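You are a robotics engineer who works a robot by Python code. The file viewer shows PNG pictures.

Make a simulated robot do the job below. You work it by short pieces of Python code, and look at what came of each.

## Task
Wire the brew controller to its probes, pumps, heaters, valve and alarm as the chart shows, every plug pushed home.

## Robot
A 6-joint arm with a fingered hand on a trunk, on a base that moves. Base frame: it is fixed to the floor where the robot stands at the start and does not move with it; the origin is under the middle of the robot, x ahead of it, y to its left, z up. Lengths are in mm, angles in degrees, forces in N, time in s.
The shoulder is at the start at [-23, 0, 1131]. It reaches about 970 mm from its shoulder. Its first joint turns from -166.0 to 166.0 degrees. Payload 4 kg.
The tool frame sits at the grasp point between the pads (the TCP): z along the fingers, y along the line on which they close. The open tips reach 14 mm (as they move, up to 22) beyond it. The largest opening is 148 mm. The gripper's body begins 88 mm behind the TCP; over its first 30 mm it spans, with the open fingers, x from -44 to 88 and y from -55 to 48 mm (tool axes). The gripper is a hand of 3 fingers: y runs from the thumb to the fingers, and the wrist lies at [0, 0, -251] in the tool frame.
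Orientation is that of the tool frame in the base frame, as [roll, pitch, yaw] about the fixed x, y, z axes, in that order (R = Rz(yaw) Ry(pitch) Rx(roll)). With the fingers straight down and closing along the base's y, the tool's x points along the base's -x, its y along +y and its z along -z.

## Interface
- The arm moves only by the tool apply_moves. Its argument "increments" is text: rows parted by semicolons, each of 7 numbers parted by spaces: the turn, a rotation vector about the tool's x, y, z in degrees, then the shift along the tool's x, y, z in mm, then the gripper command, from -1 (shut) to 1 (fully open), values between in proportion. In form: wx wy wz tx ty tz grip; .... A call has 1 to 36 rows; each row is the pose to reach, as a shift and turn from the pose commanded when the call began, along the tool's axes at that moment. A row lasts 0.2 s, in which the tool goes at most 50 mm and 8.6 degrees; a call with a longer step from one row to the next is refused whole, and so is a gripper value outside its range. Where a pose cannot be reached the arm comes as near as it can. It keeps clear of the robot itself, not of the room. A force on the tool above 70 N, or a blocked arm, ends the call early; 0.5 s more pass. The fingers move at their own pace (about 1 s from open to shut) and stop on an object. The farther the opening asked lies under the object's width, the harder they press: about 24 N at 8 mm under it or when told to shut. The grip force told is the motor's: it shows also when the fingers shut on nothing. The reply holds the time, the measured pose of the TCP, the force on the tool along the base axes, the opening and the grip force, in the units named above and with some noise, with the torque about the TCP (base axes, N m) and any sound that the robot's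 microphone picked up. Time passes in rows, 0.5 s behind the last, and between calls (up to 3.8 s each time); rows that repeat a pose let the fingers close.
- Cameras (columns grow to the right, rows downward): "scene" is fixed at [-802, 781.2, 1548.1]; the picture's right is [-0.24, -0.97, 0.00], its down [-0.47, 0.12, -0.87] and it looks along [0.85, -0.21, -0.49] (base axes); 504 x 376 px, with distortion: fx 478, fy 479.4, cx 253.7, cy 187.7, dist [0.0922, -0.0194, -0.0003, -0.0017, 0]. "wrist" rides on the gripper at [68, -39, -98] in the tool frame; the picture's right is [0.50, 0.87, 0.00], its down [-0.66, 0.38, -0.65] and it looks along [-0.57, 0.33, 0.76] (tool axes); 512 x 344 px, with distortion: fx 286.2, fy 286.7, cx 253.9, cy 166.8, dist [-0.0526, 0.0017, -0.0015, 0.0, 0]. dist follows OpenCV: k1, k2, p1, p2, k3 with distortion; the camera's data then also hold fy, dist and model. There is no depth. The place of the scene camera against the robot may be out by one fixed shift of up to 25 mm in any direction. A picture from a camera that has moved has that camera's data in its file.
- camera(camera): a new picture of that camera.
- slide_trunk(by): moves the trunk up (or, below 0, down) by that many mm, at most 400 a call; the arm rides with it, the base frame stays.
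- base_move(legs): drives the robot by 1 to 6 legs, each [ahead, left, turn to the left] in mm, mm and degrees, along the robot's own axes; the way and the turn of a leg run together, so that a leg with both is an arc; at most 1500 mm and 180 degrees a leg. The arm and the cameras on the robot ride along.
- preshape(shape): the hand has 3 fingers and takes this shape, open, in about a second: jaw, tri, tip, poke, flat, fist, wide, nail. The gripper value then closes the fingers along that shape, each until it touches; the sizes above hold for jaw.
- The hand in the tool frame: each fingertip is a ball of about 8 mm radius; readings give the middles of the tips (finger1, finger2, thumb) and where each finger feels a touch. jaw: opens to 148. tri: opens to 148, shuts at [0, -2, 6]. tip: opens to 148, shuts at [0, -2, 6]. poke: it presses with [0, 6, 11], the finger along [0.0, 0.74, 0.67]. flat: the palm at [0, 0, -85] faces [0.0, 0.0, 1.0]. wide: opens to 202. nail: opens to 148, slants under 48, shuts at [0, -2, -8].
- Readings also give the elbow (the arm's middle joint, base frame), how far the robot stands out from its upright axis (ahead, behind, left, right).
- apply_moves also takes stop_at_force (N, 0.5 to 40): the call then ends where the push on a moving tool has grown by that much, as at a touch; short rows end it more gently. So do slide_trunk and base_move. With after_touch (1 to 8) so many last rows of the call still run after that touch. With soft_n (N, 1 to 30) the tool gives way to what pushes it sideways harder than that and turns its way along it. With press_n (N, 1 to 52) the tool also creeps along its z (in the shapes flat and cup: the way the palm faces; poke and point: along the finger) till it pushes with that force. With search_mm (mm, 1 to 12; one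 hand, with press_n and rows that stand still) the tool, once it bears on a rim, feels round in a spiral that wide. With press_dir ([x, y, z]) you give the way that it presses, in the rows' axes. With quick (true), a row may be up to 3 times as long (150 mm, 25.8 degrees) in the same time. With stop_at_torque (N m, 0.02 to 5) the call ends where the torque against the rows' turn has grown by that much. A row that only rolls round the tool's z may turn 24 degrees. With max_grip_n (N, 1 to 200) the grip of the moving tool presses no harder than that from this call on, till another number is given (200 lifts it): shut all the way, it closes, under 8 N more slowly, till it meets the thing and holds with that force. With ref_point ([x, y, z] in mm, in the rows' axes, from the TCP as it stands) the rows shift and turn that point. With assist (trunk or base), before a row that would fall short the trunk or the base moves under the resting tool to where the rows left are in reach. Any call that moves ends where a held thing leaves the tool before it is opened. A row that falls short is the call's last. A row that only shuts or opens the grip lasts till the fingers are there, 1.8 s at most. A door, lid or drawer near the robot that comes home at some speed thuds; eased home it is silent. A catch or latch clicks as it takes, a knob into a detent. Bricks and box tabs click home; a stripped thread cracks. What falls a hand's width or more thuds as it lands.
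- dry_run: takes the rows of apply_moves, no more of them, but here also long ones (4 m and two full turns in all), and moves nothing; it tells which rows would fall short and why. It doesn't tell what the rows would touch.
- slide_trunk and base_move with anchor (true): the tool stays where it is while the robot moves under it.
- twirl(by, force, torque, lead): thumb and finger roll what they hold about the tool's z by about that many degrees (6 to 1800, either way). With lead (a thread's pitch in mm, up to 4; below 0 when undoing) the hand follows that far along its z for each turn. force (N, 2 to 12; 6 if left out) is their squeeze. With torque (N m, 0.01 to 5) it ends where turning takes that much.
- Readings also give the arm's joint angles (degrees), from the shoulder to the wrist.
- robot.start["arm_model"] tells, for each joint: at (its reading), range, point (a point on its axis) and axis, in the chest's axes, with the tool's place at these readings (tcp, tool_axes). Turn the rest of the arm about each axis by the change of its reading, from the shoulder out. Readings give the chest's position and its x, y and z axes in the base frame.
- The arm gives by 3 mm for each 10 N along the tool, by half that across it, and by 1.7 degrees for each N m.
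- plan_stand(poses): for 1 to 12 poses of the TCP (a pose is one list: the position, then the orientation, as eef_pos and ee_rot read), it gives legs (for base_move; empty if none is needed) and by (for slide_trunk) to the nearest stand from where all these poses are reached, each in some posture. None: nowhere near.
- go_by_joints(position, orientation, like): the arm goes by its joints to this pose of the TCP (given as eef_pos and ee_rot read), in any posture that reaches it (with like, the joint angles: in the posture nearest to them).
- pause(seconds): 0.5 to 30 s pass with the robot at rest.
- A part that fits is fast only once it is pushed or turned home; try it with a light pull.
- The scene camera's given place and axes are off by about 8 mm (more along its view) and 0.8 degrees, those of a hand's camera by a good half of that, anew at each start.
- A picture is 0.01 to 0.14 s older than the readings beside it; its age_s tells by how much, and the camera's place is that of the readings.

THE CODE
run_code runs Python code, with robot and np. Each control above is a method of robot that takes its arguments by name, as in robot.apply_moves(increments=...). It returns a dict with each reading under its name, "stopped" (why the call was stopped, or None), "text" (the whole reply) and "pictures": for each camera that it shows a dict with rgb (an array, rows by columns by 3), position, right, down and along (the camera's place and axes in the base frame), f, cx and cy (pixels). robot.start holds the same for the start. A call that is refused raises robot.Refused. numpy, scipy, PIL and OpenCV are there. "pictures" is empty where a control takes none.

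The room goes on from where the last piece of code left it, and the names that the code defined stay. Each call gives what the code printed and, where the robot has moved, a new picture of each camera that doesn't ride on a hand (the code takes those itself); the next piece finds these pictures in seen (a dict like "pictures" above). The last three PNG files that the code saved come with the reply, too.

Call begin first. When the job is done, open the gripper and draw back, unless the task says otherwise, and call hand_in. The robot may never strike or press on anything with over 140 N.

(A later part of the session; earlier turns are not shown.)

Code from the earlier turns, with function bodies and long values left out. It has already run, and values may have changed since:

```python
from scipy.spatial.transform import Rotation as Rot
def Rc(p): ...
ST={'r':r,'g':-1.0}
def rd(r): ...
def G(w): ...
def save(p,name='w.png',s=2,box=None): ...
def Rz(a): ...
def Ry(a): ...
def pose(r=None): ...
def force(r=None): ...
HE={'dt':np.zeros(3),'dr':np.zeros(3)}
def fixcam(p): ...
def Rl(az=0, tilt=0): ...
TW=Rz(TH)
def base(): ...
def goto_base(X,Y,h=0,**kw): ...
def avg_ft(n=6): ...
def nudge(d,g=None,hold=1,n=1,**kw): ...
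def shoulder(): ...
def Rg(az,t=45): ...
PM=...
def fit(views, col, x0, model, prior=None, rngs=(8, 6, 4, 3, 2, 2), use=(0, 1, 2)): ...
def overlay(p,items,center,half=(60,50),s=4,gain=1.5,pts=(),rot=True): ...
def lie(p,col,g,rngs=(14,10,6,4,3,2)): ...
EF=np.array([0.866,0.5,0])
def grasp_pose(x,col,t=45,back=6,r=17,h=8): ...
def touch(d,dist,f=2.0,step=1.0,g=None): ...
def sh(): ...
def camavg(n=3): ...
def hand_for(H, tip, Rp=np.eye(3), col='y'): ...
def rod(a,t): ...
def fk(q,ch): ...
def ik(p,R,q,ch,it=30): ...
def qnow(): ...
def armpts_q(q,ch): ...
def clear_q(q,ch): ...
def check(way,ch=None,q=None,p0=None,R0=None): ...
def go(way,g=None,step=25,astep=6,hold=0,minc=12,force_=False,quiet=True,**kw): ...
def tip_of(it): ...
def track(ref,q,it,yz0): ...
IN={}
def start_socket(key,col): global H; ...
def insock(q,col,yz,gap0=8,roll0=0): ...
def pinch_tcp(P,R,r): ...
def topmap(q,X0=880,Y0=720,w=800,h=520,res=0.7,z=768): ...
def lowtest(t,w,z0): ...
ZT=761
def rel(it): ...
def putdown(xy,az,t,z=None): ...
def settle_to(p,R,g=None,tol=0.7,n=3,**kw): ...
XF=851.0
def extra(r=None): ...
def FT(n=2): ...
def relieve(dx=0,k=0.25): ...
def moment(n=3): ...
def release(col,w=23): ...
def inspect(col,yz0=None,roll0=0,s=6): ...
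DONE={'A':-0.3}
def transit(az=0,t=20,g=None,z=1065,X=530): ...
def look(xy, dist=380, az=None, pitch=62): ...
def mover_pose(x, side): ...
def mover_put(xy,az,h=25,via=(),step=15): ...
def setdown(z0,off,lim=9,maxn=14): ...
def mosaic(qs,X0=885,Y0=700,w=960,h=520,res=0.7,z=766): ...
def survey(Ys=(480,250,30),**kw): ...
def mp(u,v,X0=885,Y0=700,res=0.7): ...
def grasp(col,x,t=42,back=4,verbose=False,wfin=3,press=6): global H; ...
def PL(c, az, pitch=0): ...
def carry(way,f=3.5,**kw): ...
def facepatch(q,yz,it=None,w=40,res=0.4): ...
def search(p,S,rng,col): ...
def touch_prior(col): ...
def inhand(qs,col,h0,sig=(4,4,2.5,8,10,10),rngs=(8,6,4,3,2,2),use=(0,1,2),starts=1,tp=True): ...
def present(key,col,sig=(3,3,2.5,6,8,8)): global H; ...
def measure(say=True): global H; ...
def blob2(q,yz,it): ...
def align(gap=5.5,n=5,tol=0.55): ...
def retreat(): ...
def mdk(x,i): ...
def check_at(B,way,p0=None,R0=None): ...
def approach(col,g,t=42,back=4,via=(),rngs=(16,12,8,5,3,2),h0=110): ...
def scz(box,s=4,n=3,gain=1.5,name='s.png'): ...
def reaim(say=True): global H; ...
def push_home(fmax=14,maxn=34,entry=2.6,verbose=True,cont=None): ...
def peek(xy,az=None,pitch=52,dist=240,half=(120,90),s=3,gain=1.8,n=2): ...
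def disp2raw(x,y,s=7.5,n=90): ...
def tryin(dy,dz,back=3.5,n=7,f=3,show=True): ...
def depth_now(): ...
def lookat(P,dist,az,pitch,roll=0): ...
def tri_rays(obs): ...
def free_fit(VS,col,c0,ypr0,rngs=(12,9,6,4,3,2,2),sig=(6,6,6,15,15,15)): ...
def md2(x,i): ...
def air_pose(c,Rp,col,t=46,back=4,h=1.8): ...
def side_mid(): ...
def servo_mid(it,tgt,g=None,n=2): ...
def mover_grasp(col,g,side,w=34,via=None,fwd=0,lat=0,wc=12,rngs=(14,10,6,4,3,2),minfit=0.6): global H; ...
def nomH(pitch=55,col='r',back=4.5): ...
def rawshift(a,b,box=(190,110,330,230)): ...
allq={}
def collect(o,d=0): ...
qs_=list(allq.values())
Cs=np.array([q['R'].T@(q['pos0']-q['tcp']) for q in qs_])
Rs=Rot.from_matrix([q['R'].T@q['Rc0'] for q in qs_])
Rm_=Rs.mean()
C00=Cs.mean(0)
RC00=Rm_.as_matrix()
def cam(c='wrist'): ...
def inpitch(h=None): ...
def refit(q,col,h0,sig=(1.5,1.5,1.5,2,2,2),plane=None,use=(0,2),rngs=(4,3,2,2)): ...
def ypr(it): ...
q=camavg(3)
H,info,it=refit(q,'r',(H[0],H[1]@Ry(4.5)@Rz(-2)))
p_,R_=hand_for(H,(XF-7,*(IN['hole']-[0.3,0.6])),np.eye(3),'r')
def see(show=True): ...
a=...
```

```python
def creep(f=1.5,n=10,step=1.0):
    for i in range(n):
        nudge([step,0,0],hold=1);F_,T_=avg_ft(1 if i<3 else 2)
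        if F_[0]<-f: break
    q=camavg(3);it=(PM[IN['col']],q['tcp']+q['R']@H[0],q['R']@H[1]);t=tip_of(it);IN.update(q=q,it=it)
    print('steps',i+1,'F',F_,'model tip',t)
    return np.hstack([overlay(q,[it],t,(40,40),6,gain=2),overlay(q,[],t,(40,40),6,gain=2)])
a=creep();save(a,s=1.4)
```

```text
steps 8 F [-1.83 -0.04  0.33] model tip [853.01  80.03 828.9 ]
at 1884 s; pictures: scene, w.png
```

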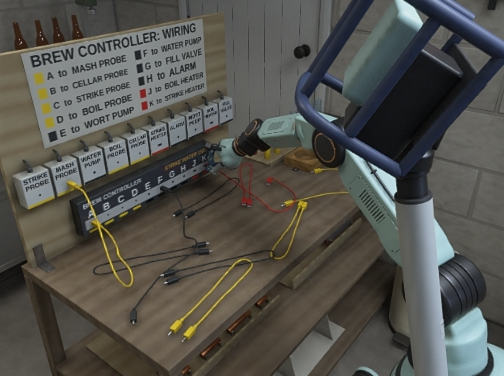

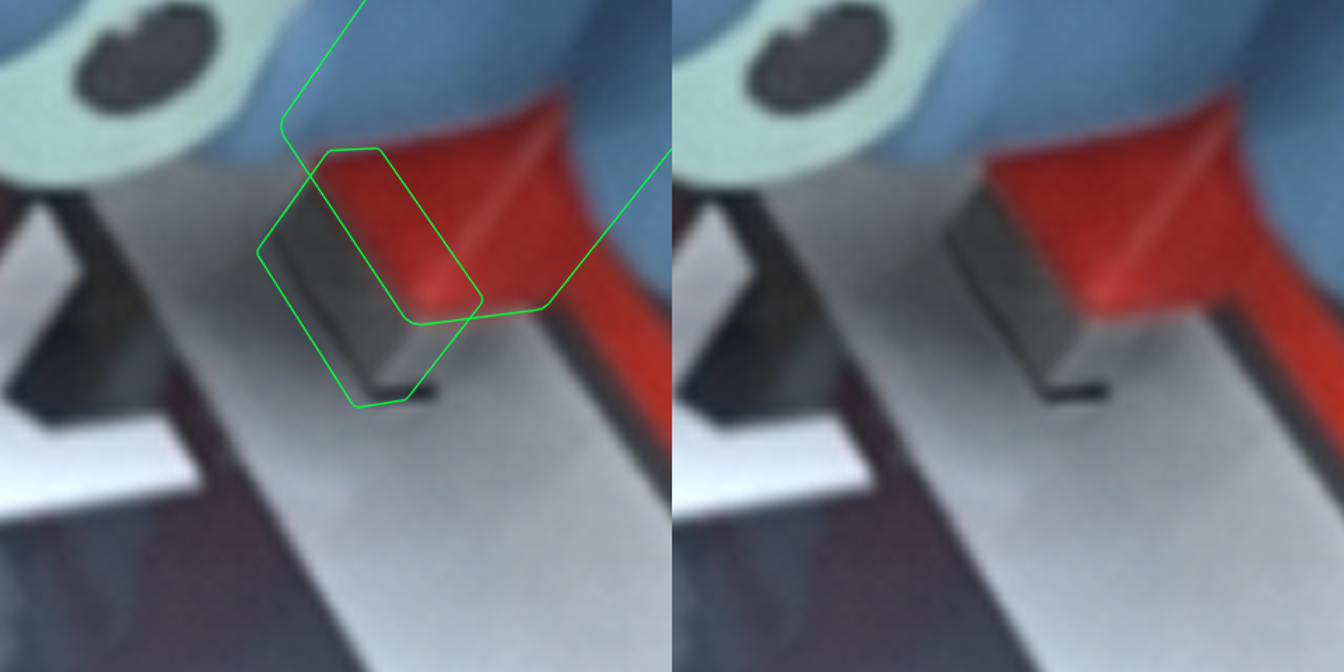

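```python
IN['hole']=np.array([80.6,829.2]);IN['T0']=np.zeros(3)
g=push_home(cont=2.0,maxn=14,fmax=15);print(g);sh()
gap,inl=depth_now();print(gap,inl,ypr(IN['it2']));t=tip_of(IN['it2'])-[6,0,0];save(np.hstack([overlay(IN['q2'],[IN['it2']],t,(45,45),5,gain=2),overlay(IN['q2'],[],t,(45,45),5,gain=2)]),s=1.5)
```

```text
2.0 F[-1.9  0.   0.4] M[-25.  34.] 
 1.7 F[-3.6  0.2  0.5] M[-4.  8.] 
 2.1 F[-5.4 -0.1  1.3] M[-1. -7.] 
 5.4 F[-6.2 -0.1  1.1] M[10. 12.] 
 5.7 F[-7.7  0.9  0.8] M[-25.  -6.] 
 5.2 F[-9.5  0.5  1.8] M[-19.  -5.] 
 6.5 F[-11.7   0.2   1.8] M[-18.  19.] 
 9.6 F[-7.8  0.3  1.9] M[-20. -17.] 
10.3 F[-8.3 -0.2  1.6] M[ 5. 21.] 
11.1 F[-11.4   0.8   1.4] M[-23.  29.] 
11.3 F[-13.7   0.6   1.7] M[-37.   4.]  gap -0.1 (1.00)
11.6 F[-15.6   1.5   1.9] M[-9. -9.]  gap -0.2 (1.00)
-0.1534910059746153
p [829.89  80.   841.2 ] F [-15.7    1.26   1.72] w 16.7 23.8 [[0.3, -0.2, -2.2], [-11.4, 6.9, 4.0], [-0.5, -13.7, 5.1]] [[-3.6, -1.3, 6.4], [-9.5, 3.4, 3.9], [-2.1, -11.3, 4.8]] {}
-0.09752187545529978 1.0 [ 0.9 -0.7 -1.8]
at 1907 s; pictures: scene, w.png
```

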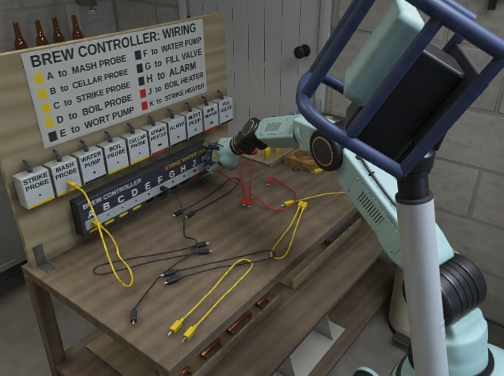

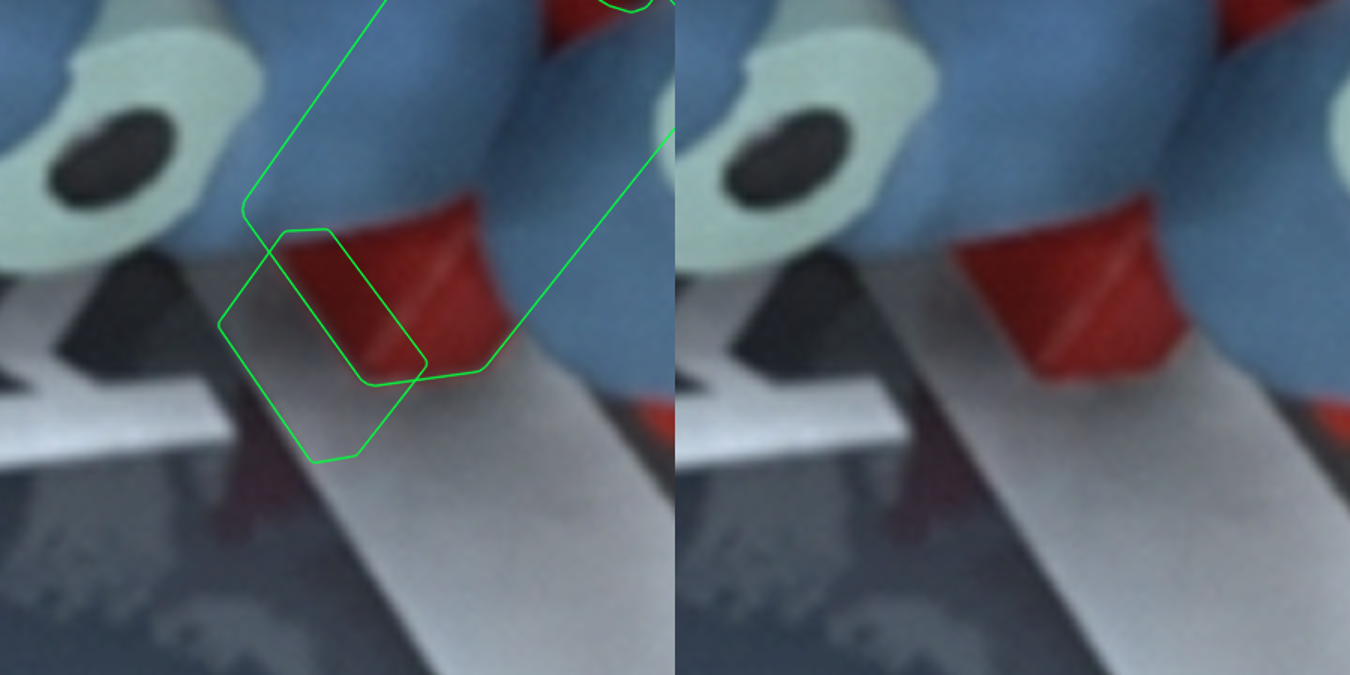

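```python
release('r');sh()
a=inspect('r');save(a,s=1.0);DONE['K']=IN['sock']
retreat();goto_base(40,120);QS=survey(Ys=(330,110,-110))
```

```text
opened [-0.15  0.33  0.36] None
p [804.59  79.9  857.6 ] F [-0.12  0.31  0.28] w 53.7 0.1 [[30.9, 18.4, 6.2], [-31.5, 17.6, 5.5], [0.1, -35.7, 5.3]] None {}
gap -0.0 [ 80.65 827.2   -0.45  -0.56  -2.38] hole [ 80.89 827.81] 6.0 0.93 0.04 0.44
base [ 38.29 120.03   0.15]
at 1929 s; pictures: scene, w.png, o.png
```

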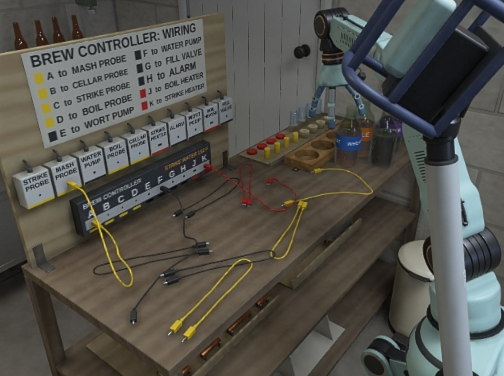

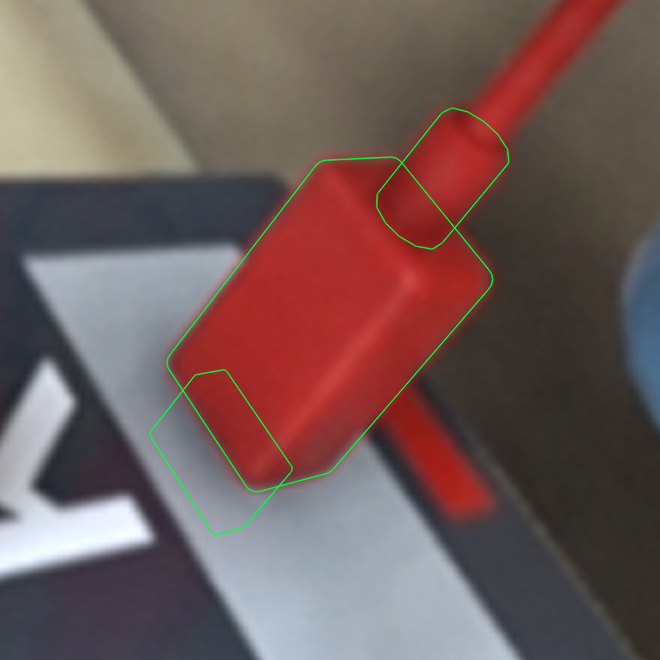

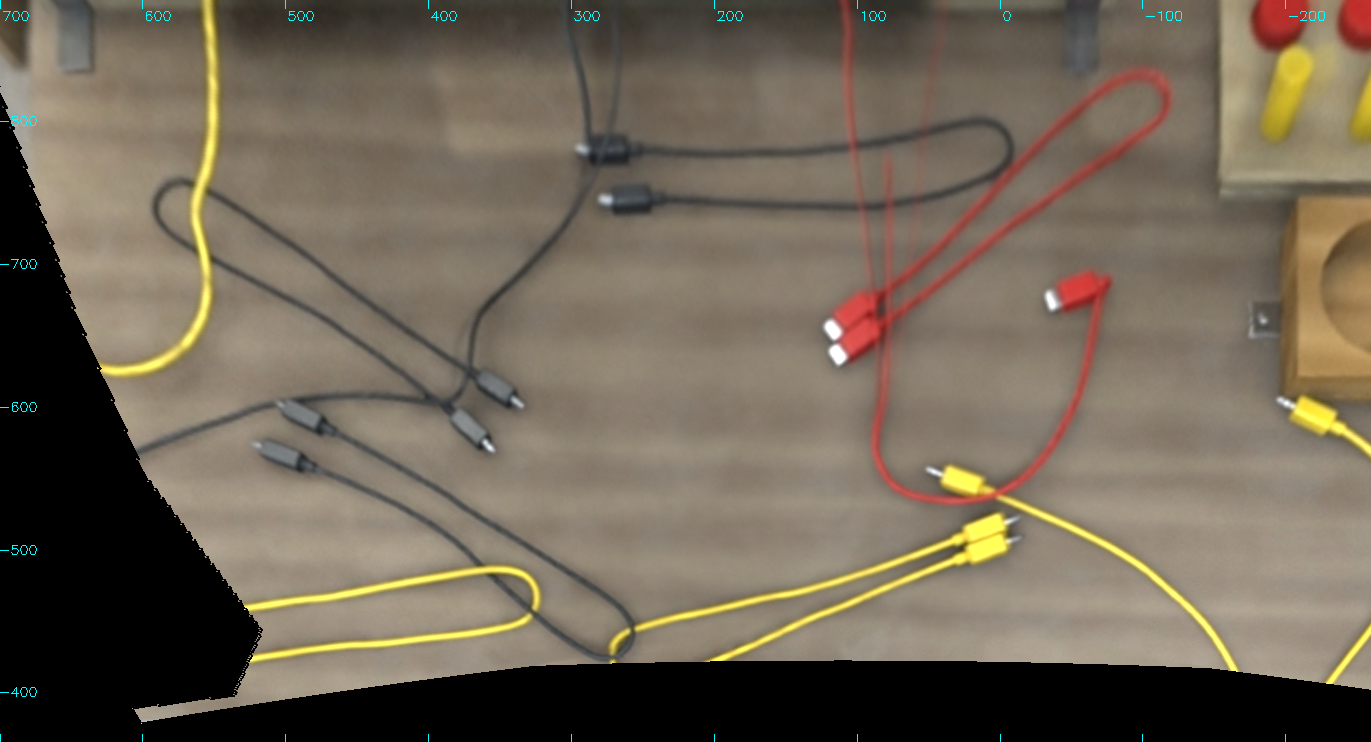

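```python
def one_finger(P,az,tilt=-16,w=56,k=1):
    R=Rl(az,tilt);r=w/1.5;d=[EF,np.array([-EF[0],EF[1],0]),np.array([0,-1.,0])][k]
    return np.array(P,float)-R@(r*d+np.array([0,0,6])),R
def ftip(k=1): p,R=pose();return p+R@np.array(ST['r']['fingertips'][k])
def drag(d,f=2.0,step=3.0):
    R=pose()[1];d=np.array(d,float);n=int(np.ceil(np.linalg.norm(d)/step));t=R.T@d
    rows='; '.join('0 0 0 %.3f %.3f %.3f %.3f'%(*(t*(i+1)/n),ST['g']) for i in range(n))
    return rd(robot.apply_moves(increments=rows,press_n=f,press_dir=list(R.T@np.array([0,0,-1.]))))
goto_base(80,110)
p_,R_=one_finger((650,102,ZT+12+8+28),125);print(EF)
go([(p_+[0,0,90],R_),(p_,R_)],g=G(56),hold=3,quiet=False)
q=camavg(3);xa,ia,ita=lie(q,'r',(649,102,130),(6,4,3,2));xb,ib,itb=lie(q,'r',(667,105,130),(6,4,3,2));print(xa,ia['inl'],xb,ib['inl'],[ftip(k) for k in range(3)])
save(overlay(q,[ita,itb],ita[1],(120,100),4),s=1)
```

```text
base [ 85.93 112.93  -0.05]
[0.87 0.5  0.  ]
{'air': 273, 'amber': 416, 'stout': 523, 'pale': 324, 'wheat': 230, 'panel': 130, 'table': 68, 'lim': -7, 'j6': 58, 'err': np.float64(0.3), 'q': array([  -2.,   19.,   81.,  -16.,   59., -175.])}
Traceback (most recent call last):
  File "code205", line 11, in <module>
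    go([(p_+[0,0,90],R_),(p_,R_)],g=G(56),hold=3,quiet=False)
    ~~^^^^^^^^^^^^^^^^^^^^^^^^^^^^^^^^^^^^^^^^^^^^^^^^^^^^^^^
  File "code66", line 31, in go
    if (bad or not t.startswith('every row')) and not force_: raise RuntimeError(str((w,t)))
                                                              ^^^^^^^^^^^^^^^^^^^^^^^^^^^^^^
RuntimeError: ({'air': 273, 'amber': 416, 'stout': 523, 'pale': 324, 'wheat': 230, 'panel': 130, 'table': 68, 'lim': -7, 'j6': 58, 'err': np.float64(0.3), 'q': array([  -2.,   19.,   81.,  -16.,   59., -175.])}, 'would fall short: row 3, 4 (row 3: joint 6 at its end (1 is at the shoulder); short by 12.0 mm and 7.0 degrees; another posture of the arm reaches the last pose; with assist the robot looks for a place from which the rows are in reach)')
at 1930 s; pictures: scene
```

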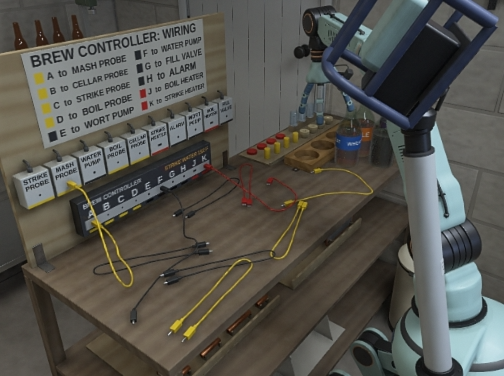

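```python
p_,R_=one_finger((650,102,ZT+12+8+28),-80)
go([(p_+[0,0,90],R_),(p_,R_)],g=G(56),hold=3,quiet=False)
q=camavg(3);xa,ia,ita=lie(q,'r',(649,102,130),(6,4,3,2));xb,ib,itb=lie(q,'r',(667,105,130),(6,4,3,2));print(xa,ia['inl'],xb,ib['inl'],[ftip(k) for k in range(3)])
save(overlay(q,[ita,itb],ita[1],(120,100),4),s=1)
```

```text
{'air': 279, 'amber': 422, 'stout': 530, 'pale': 329, 'wheat': 235, 'panel': 128, 'table': 68, 'lim': 10, 'j6': 74, 'err': np.float64(0.0), 'q': array([ 5., 23., 73., 17., 75., 10.])}
[648.97  99.61 125.9 ] 0.61 [666.43 103.15 128.05] 0.72 [array([671.29, 161.56, 826.05]), array([649.71, 105.4 , 809.83]), array([609.98, 150.19, 825.14])]
at 1934 s; pictures: scene, w.png
```

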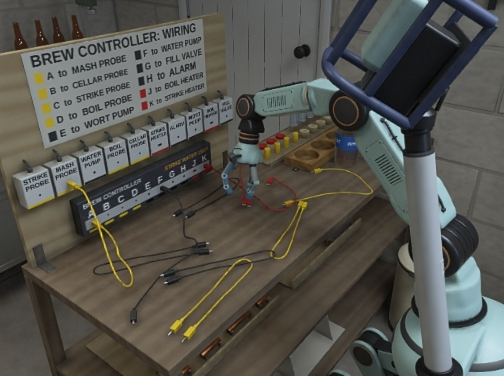

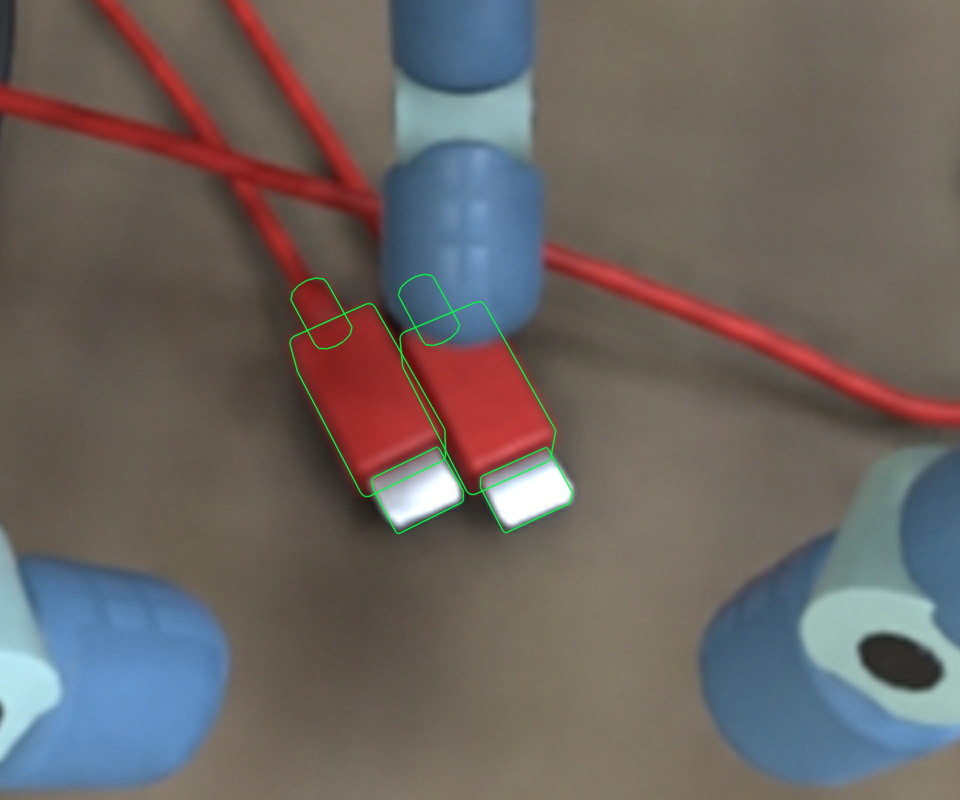

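```python
def press_on(xy,k=1,ztop=ZT+11.8):
    e=np.r_[xy,ztop+8+5]-ftip(k);nudge(e,n=max(1,int(np.linalg.norm(e)/8)),hold=2,stop_at_force=2)
    e=np.r_[xy,0]-ftip(k);e[2]=0
    if np.linalg.norm(e)>1: nudge(e,hold=2)
    touch([0,0,-1],12,1.2);print(ftip(k),force(),ST['r'].get('touch'))
press_on(xa[:2]+Rz(xa[2])[:2,:2]@np.array([3,0.5]))
drag(Rz(140)[:,0]*60);print(ftip(),force())
nudge([0,0,30],n=3,hold=2)
q=camavg(2);save(overlay(q,[],ftip()-[0,0,40],(150,120),3),s=1)
```

```text
[646.04 102.54 781.18] [ 0.06 -0.42  0.2 ] None
[599.33 140.21 769.78] [-0.83 -0.75  0.2 ]
at 1944 s; pictures: scene, w.png
```

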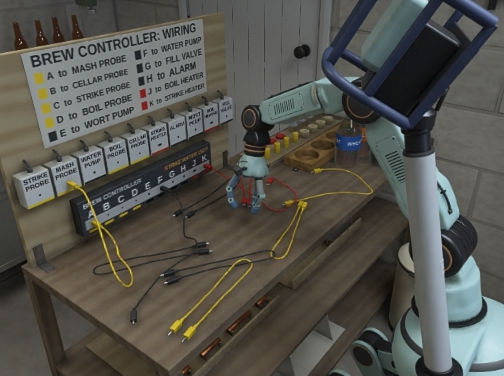

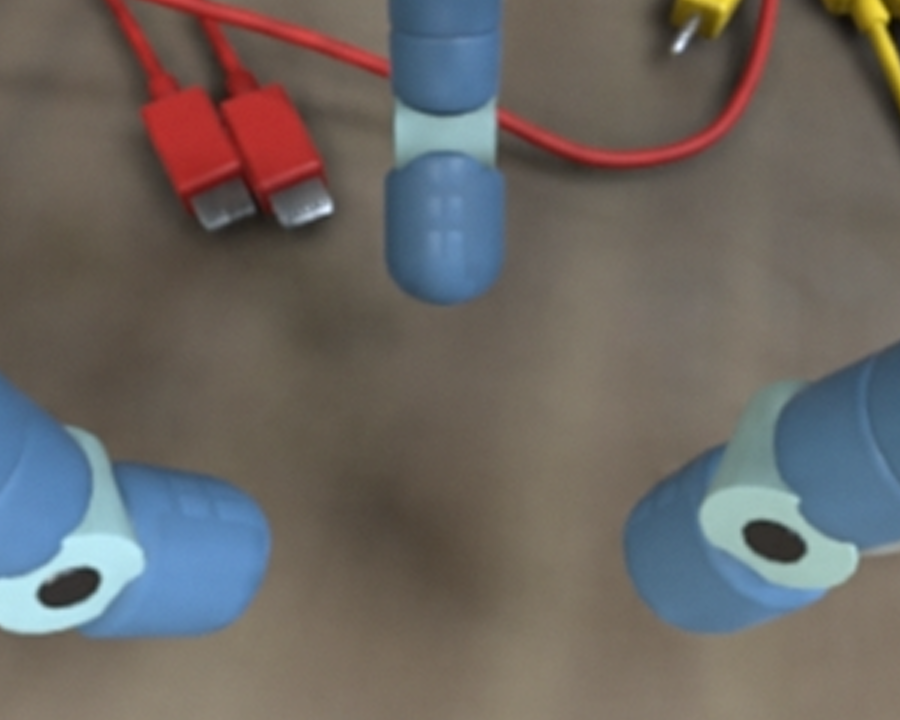

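```python
def drag(d,f=3.0,step=2.0,wait=4):
    R=pose()[1];d=np.array(d,float);n=int(np.ceil(np.linalg.norm(d)/step));t=R.T@d
    rows='; '.join(['0 0 0 0 0 0 %.3f'%ST['g']]*wait+['0 0 0 %.3f %.3f %.3f %.3f'%(*(t*(i+1)/n),ST['g']) for i in range(n)])
    return rd(robot.apply_moves(increments=rows,press_n=f,press_dir=list(R.T@np.array([0,0,-1.]))))
nudge(np.r_[xa[:2],810]-ftip(),n=4,hold=2)
q=camavg(2);xa,ia,ita=lie(q,'r',xa,(6,4,3,2));print(xa,ia['inl'])
press_on(xa[:2]+Rz(xa[2])[:2,:2]@np.array([0,0.5]))
nudge([0,0,-1.2],hold=3);print(ftip(),force(),ST['r'].get('touch'))
drag(Rz(132)[:,0]*10,wait=3);print(ftip(),force(),ST['r'].get('touch'))
q=camavg(2);save(overlay(q,[ita],ftip()-[0,0,10],(120,100),4),s=1)
```

```text
[648.81  99.21 127.  ] 0.59
[647.8   97.7  780.88] [-0.01 -1.   -0.1 ] [None, [-31.9, 16.6, 16.5], None]
[649.27  97.24 781.37] [-0.41 -0.14  0.12] None
[643.19 104.53 780.47] [ 1.63 -1.    5.3 ] [None, [-32.1, 16.9, 14.7], None]
at 1952 s; pictures: scene, w.png
```

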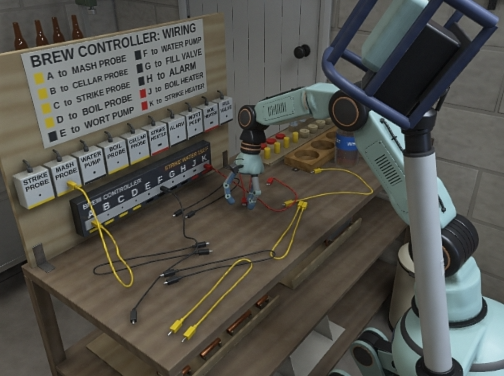

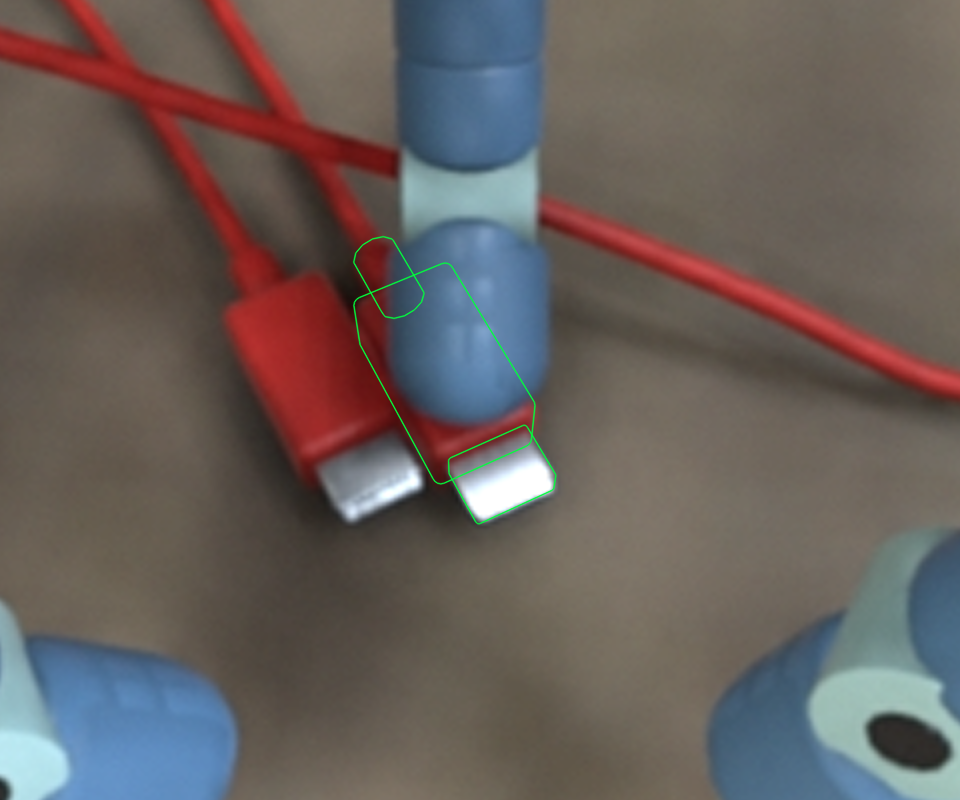

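```python
nudge([0,0,14],n=2,hold=1)
def fpath(pts,k=1,step=2.5,f=3.5):
    p,R=pose();off=p-ftip(k)
    return go([(np.array(P)+off,R) for P in pts],step=step,stop_at_force=f,hold=1)
def inplug(x,pts,z): return [np.r_[x[:2]+Rz(x[2])[:2,:2]@np.array(P,float),z] for P in pts]
fpath(inplug(xa,[(29,-20)],ZT+32),step=8)
fpath(inplug(xa,[(29,-20)],ZT+15),step=4)
touch([0,0,-1],10,1.5);zb=ftip()[2];print(ftip(),force());nudge([0,0,1.5],hold=2)
fpath(inplug(xa,[(23,-14),(19,-3),(12,3),(3,7),(0,16)],ftip()[2]));print(ftip(),force())
nudge([0,0,35],n=3,hold=2)
q=camavg(2);save(overlay(q,[],ftip()-[0,0,40],(150,120),3),s=1)
```

```text
[646.82 134.21 768.45] [-0.13 -0.66  1.5 ]
[633.6   93.11 770.65] [0.2 0.1 0.2]
at 1965 s; pictures: scene, w.png
```

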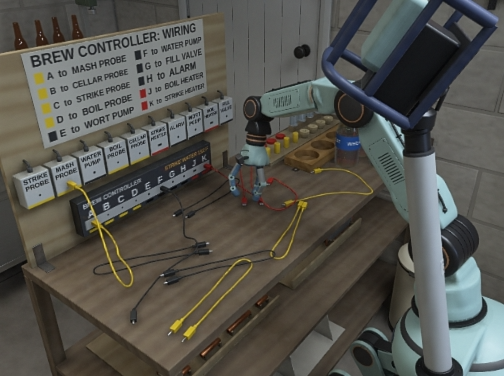

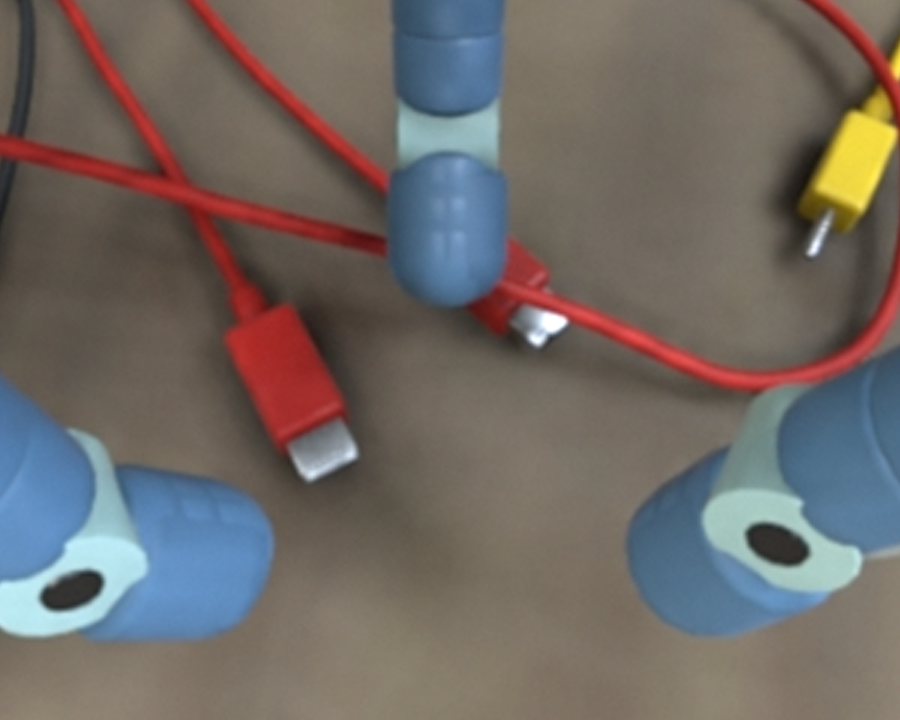

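```python
nudge([0,0,50],n=2)
x,a=approach('r',xb,t=44,back=5,via=[((640,100,900),Rg(80,10))],h0=80,rngs=(8,6,5,3,2));save(a,s=1.1)
```

```text
Traceback (most recent call last):
  File "code210", line 2, in <module>
    x,a=approach('r',xb,t=44,back=5,via=[((640,100,900),Rg(80,10))],h0=80,rngs=(8,6,5,3,2));save(a,s=1.1)
        ~~~~~~~~^^^^^^^^^^^^^^^^^^^^^^^^^^^^^^^^^^^^^^^^^^^^^^^^^^^^^^^^^^^^^^^^^^^^^^^^^^^
  File "code128", line 5, in approach
    go(list(via)+[(pg+[0,0,h0],R),(pg+[0,0,50],R)],g=G(70),step=35,astep=8,hold=3)
    ~~^^^^^^^^^^^^^^^^^^^^^^^^^^^^^^^^^^^^^^^^^^^^^^^^^^^^^^^^^^^^^^^^^^^^^^^^^^^^
  File "code66", line 31, in go
    if (bad or not t.startswith('every row')) and not force_: raise RuntimeError(str((w,t)))
                                                              ^^^^^^^^^^^^^^^^^^^^^^^^^^^^^^
RuntimeError: ({'air': 324, 'amber': 464, 'stout': 572, 'pale': 355, 'wheat': 255, 'panel': 24, 'table': 56, 'lim': -14, 'j6': 78, 'err': np.float64(45.7), 'q': array([ 13.,  61.,   9.,  36., 128., -69.])}, 'would fall short: row 2, 3 (row 2: joint 5 at its end (1 is at the shoulder); short by 12.0 mm and 13.0 degrees; no clear posture reaches the last pose from here; it does with the base 100.0 mm ahead and 0.0 to the left; it does with the tool turned by [18.0, -13.0, -20.0] degrees about the base axes; with assist the robot looks for a place from which the rows are in reach)')
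at 1966 s; pictures: scene
```

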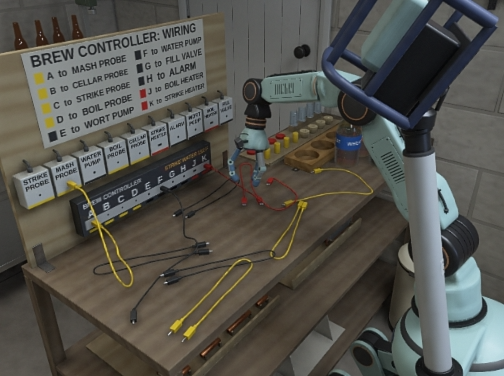

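```python
pg,R=grasp_pose(xb,'r',44,5,r=17,h=9)
for B in((115,-30),(115,-10),(115,40)):
    print(B,check_at(B,[((640,100,880),Rg(80,10)),(pg+[0,0,50],R),(pg,R)]))
print(shoulder(),base())
```

```text
(115, -30) {'panel': 7, 'table': 11, 'lim': 8, 'j6': 69, 'err': np.float64(0.3), 'q': array([  1.,  46.,  47.,  34., 102., -71.])}
(115, -10) {'panel': 7, 'table': 11, 'lim': 7, 'j6': 69, 'err': np.float64(0.3), 'q': array([  3.,  46.,  47.,  33., 103., -72.])}
(115, 40) {'panel': 7, 'table': 11, 'lim': 3, 'j6': 70, 'err': np.float64(0.2), 'q': array([  7.,  48.,  45.,  32., 106., -75.])}
[ 64.13 112.82 875.36] [ 86.15 112.89  -0.05]
at 1966 s; pictures: none, as the robot has not moved
```

```python
q=camavg(2);xb,ib,itb=lie(q,'r',xb,(6,4,3,2));print(xb,ib['inl'])
fpath(inplug(xb,[(18,19)],ZT+40),step=12)
fpath(inplug(xb,[(18,19)],ZT+15),step=4)
touch([0,0,-1],10,1.5);nudge([0,0,1.5],hold=2)
fpath(inplug(xb,[(18,10),(15,-3)],ftip()[2]),step=2);print(ftip(),force())
nudge([0,0,40],n=3,hold=2)
q=camavg(2);x,info,it=lie(q,'r',xb+[5,4,-25],(16,12,8,5,3,2));print(x,info['inl']);save(overlay(q,[it],ftip()-[0,0,40],(150,120),3),s=1)
```

```text
[666.63 103.54 129.32] 1.0
[659.85 119.04 769.24] [ 0.32 -0.24 -0.3 ]
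[681.53 110.27 119.09] 1.0
at 1978 s; pictures: scene, w.png
```

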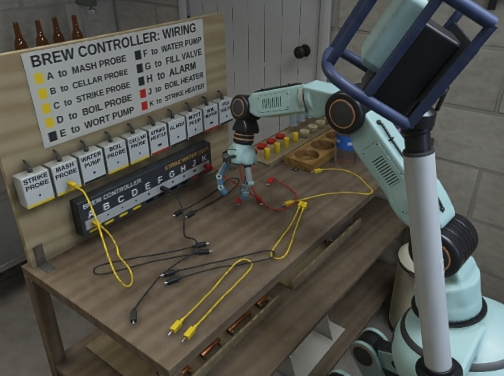

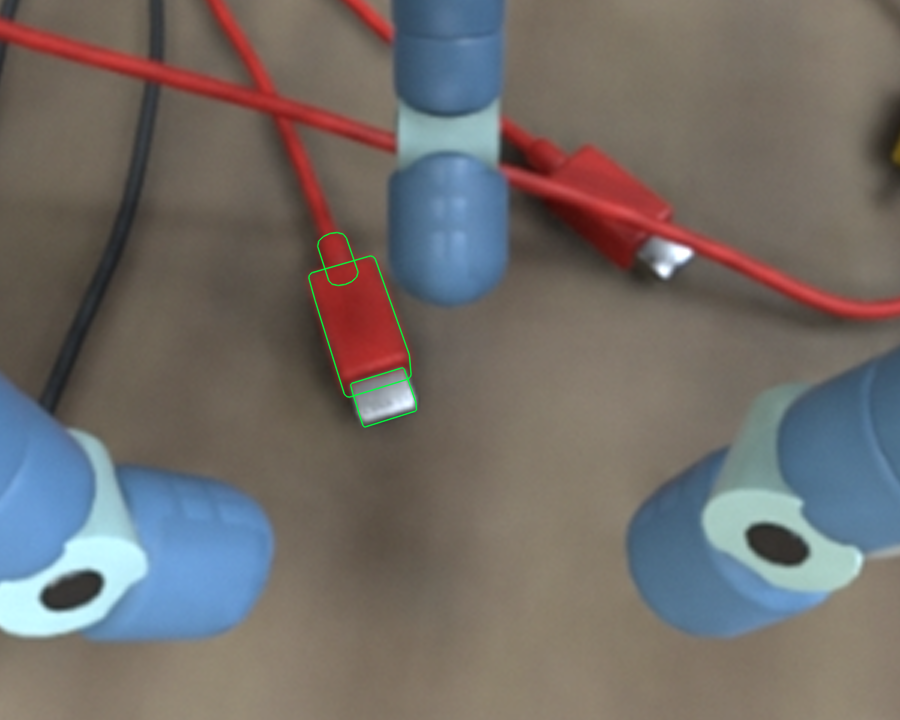

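```python
xb=x;nudge([-30,0,60],n=3)
goto_base(112,-15)
x,a=approach('r',xb,t=44,back=5,via=[((650,100,880),Rg(80,15))],h0=60,rngs=(8,6,5,3,2));save(a,s=1.1)
```

```text
base [104.5  -13.86  -0.25]
far [679.97 110.79 119.19] 0.93 0.02
near [680.78 110.51 119.23] 1.0 0.06
at 1986 s; pictures: scene, w.png
```

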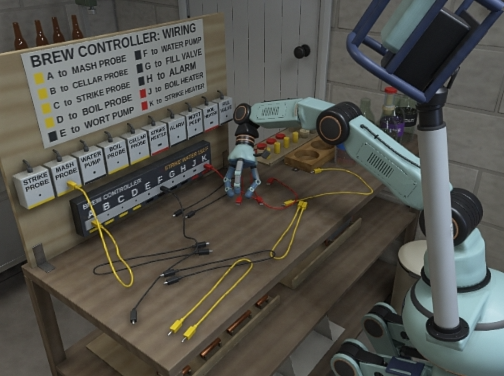

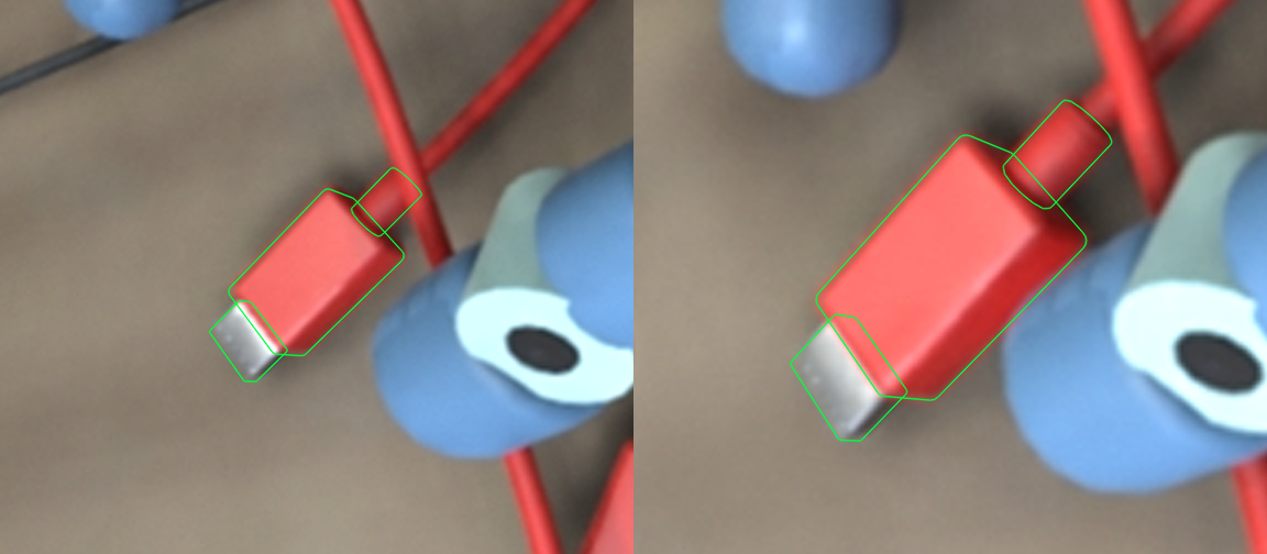

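```python
def settle(col,pt=54):
    global H
    rd(robot.pause(seconds=1.5));r=ST['r'];tc=r.get('touch') or [None]*3
    if r['grip_force']<14 or tc[0] is None:
        nudge([0,0,0],g=G(r['grip_width']-2),hold=3);nudge([0,0,0],g=G(3+(PM[col]['W']-12.3)*0.6),hold=5);rd(robot.pause(seconds=1));print('regripped')
    q=camavg(3);H,info,it=inhand(q,col,nomH(pt,col),sig=(2.5,1.5,1.5,4 if col=='r' else 6,4,4),rngs=(6,5,4,3,2,2),starts=5)
    print('pitch %.1f'%inpitch(),info['x'].round(1),info['inl'],info['n']);rel(it)
    return overlay(q,[it],it[1],(56,56),5,gain=1.6)
a=grasp('r',x,t=44,back=5,verbose=True);a=settle('r');save(a,'g.png',s=1.2)
```

```text
STOPPED: stopped in row 4: the held thing left the tool; the commanded pose is now the measured one
  tips [array([12.2, -0.3, 33.3]), array([-11.1, -19.1,  10.7]), array([-11. ,  18.6,  10.8])] touch [None, None, None] F [-0.24  0.15  0.3 ] w 28.0 0.0
  tips [array([13.7,  1.2, 24.8]), array([ -9.6, -17.6,   2.2]), array([-9.4, 20.1,  2.3])] touch [None, None, None] F [0.17 0.88 0.7 ] w 28.6 0.0
  tips [array([ 8.4,  1.8, 22. ]), array([ -7.2, -12.7,   6.3]), array([-8.4, 15.6,  4.5])] touch [None, array([-8. , -7. ,  6.1]), array([-8.7,  9.3,  5.3])] F [ 0.17 -0.06  0.61] w 20.2 1.7
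  tips [array([11.4,  0.6, 21.3]), array([ -5.3, -15.9,   3. ]), array([-6.9, 13.8,  2.8])] touch [None, array([-6.2, -8.7,  2.7]), array([-3.6, 10.6, -3.2])] F [-1.01 -1.09  5.52] w 17.3 0.6
  tips [array([11.6,  0.8, 21. ]), array([ -6.8, -14.7,   2.6]), array([-6.8, 14.2,  3.3])] touch [None, array([-6.7, -8.5,  1.7]), array([-4.3, 12. , -5. ])] F [-0.68 -0.72  6.23] w 18.5 0.0
  tips [array([ 3.6,  0.8, 14.6]), array([ -4.4, -15.5,   2.9]), array([-7.2, 12.9,  2.6])] touch [None, array([-6.1, -9.1,  2.2]), array([-6.1,  8.2, -0.9])] F [ 0.71 -1.03  4.06] w 14.7 3.6
in hand [ 2.37  1.14 -1.69  0.59 11.06  4.64] 0.8 0.2
  tips [array([-9.8,  1.4, 12.6]), array([ -8.8, -14.1,   5.4]), array([-9.8, 13.5,  1.6])] touch [array([-4.8, -2.6,  4.7]), array([-9.7, -7.9,  4. ]), array([-9.1,  8.1,  2. ])] F [-0.16 -0.11 -0.01] w 10.7 8.8
regripped
pitch 52.6 [-0.1  0.6  1.5  1.3 -1.2  3.9] 0.64 40
  tips [array([-8. ,  2.5, 13.5]), array([-10.1, -12.1,   4.5]), array([-10.1,  13.6,   0.2])] touch [None, array([-10. ,  -7.4,   3.6]), array([-9.7,  7.9,  2.6])] F [-0.04 -0.21  0.08] w 8.6 5.3
at 2006 s; pictures: scene, g.png
```

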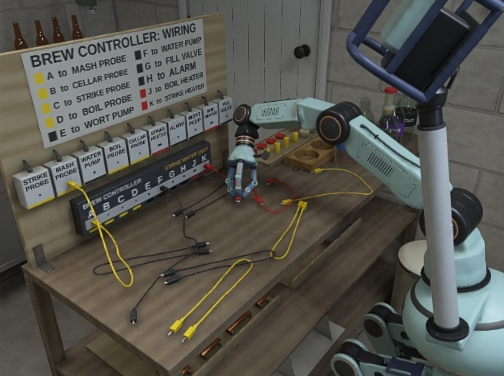

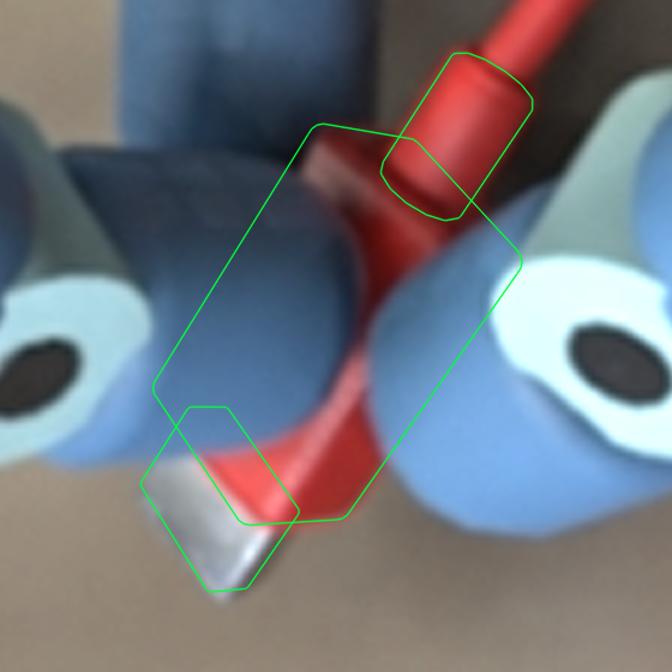

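```python
def drop_back(col,t=44,back=5):
    c=pose()[0]+pose()[1]@H[0];az=Rot.from_matrix(pose()[1]@H[1]).as_euler('ZYX',degrees=True)[0]
    nudge([0,0,-6],n=2,stop_at_force=2);touch([0,0,-1],22,1.5)
    dw=(PM[col]['W']-12.3)*1.155
    nudge([0,0,1],g=G(27+dw),hold=3);nudge([0,0,20],n=3,g=G(44),hold=3)
    q=camavg(2);x,info,it=lie(q,col,(c[0],c[1],az),rngs=(16,12,8,5,3,2));print(x,info['inl'])
    return x,overlay(q,[it],it[1],(100,80),4)
sh()
x,a=drop_back('r');save(a,s=1);sh()
```

```text
p [682.32 104.13 794.3 ] F [-0.04 -0.21  0.08] w 8.6 5.3 [[4.4, 1.8, 1.9], [-9.9, 10.3, 6.6], [-0.5, -14.0, 7.5]] [None, [-8.2, 5.8, 6.9], [-1.4, -7.9, 6.8]] {}
[677.19 112.5  124.87] 1.0
p [682.91 106.7  799.8 ] F [-0.08  0.01  0.14] w 43.9 0.0 [[25.3, 13.6, 6.0], [-24.9, 13.9, 5.2], [0.0, -30.3, 6.0]] None {}
at 2013 s; pictures: scene, w.png
```

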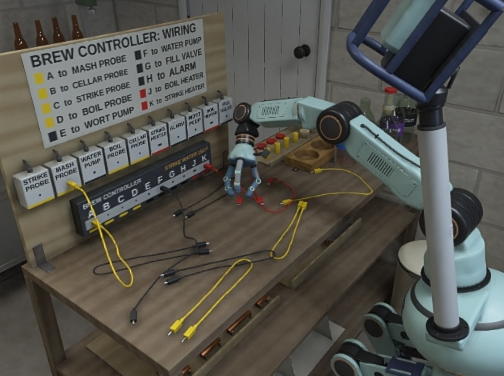

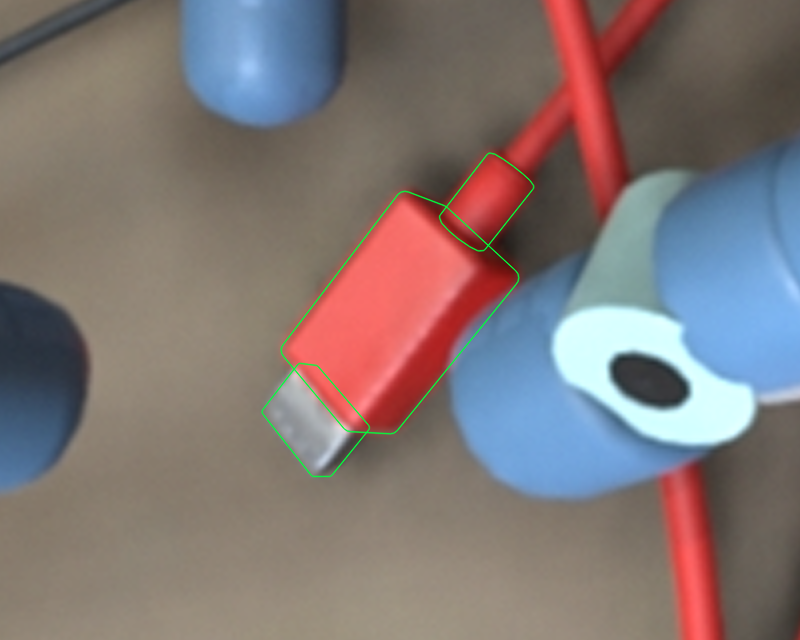

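```python
def regrasp(col,x,t=44,back=5,verbose=True):
    pg,R=grasp_pose(x,col,t,back,r=17,h=9)
    go([(pg+[0,0,16],R)],g=G(42),step=10,hold=3,stop_at_force=4)
    q=camavg(2);x,info,it=lie(q,col,x,(6,4,3,2));print(x,info['inl'])
    grasp(col,x,t=t,back=back,verbose=verbose);return settle(col)
a=regrasp('r',x,t=43,back=4.5);save(a,'g.png',s=1.2)
```

```text
[676.72 112.78 124.68] 0.98
STOPPED: stopped in row 3: the held thing left the tool; the commanded pose is now the measured one
  tips [array([11.6, -0.7, 35.8]), array([-12.6, -20. ,  14.6]), array([-12.3,  18.3,  14.3])] touch [None, None, None] F [ 0.46  0.27 -0.1 ] w 26.5 0.1
  tips [array([13.7,  0.2, 23.9]), array([-10.5, -19.1,   2.7]), array([-10.5,  19.8,   3.6])] touch [None, None, array([-7.7, 17.7, -7.2])] F [-0.23  0.68  0.  ] w 29.3 0.2
  tips [array([ 8.3,  2.5, 22.9]), array([ -7.9, -12.8,   6.3]), array([-8. , 17.7,  5.4])] touch [None, array([-9.6, -4.8,  6.4]), array([-8.1, 10.3,  5.8])] F [0.15 0.06 0.4 ] w 21.6 0.9
  tips [array([11.8,  0.8, 21.2]), array([ -7.1, -14. ,   2.4]), array([-6.9, 16.8,  3. ])] touch [None, array([-6.9, -6.8,  2.4]), array([-5.2, 14.5, -4.7])] F [-1.37 -0.83  4.54] w 20.1 0.7
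  tips [array([ 7.9,  0.7, 17.5]), array([ -7.4, -15.6,   2.3]), array([-8. , 12.6,  3.2])] touch [None, array([-7.8, -8.1,  2.2]), array([-6.3,  9.8, -3. ])] F [-0.18 -1.06  5.6 ] w 16.5 1.1
  tips [array([ 3.6,  2. , 15.7]), array([ -5.5, -12.9,   3.3]), array([-8.2, 13.4,  3.3])] touch [None, array([-7.1, -8.4,  3.1]), array([-5.9, 10.1, -3.3])] F [-1.06 -1.1   5.7 ] w 13.7 1.4
in hand [ 0.29  1.44 -0.63  1.37 11.19  4.15] 0.79 0.23
  tips [array([-7.2,  1.6, 11.7]), array([ -7.5, -14. ,   3.9]), array([-7.3, 13.5,  1.3])] touch [array([-3.1, -3.3,  3.6]), array([-8.9, -8.5,  3.4]), array([-8. ,  7.9,  1.4])] F [-0.01 -0.12 -0.11] w 9.4 6.8
regripped
pitch 53.3 [-1.7  0.8  0.4 -0.2 -0.5  4.1] 0.71 36
  tips [array([-6.3,  0.4, 12.5]), array([ -7.9, -13.2,   3.7]), array([-7.9, 13.3,  1. ])] touch [array([-0.2, -4.6,  4.1]), array([-7.7, -6.8,  2.5]), array([-8.4,  7.9,  0.4])] F [-0.16 -0.12 -0.17] w 6.9 5.1
at 2034 s; pictures: scene, g.png
```

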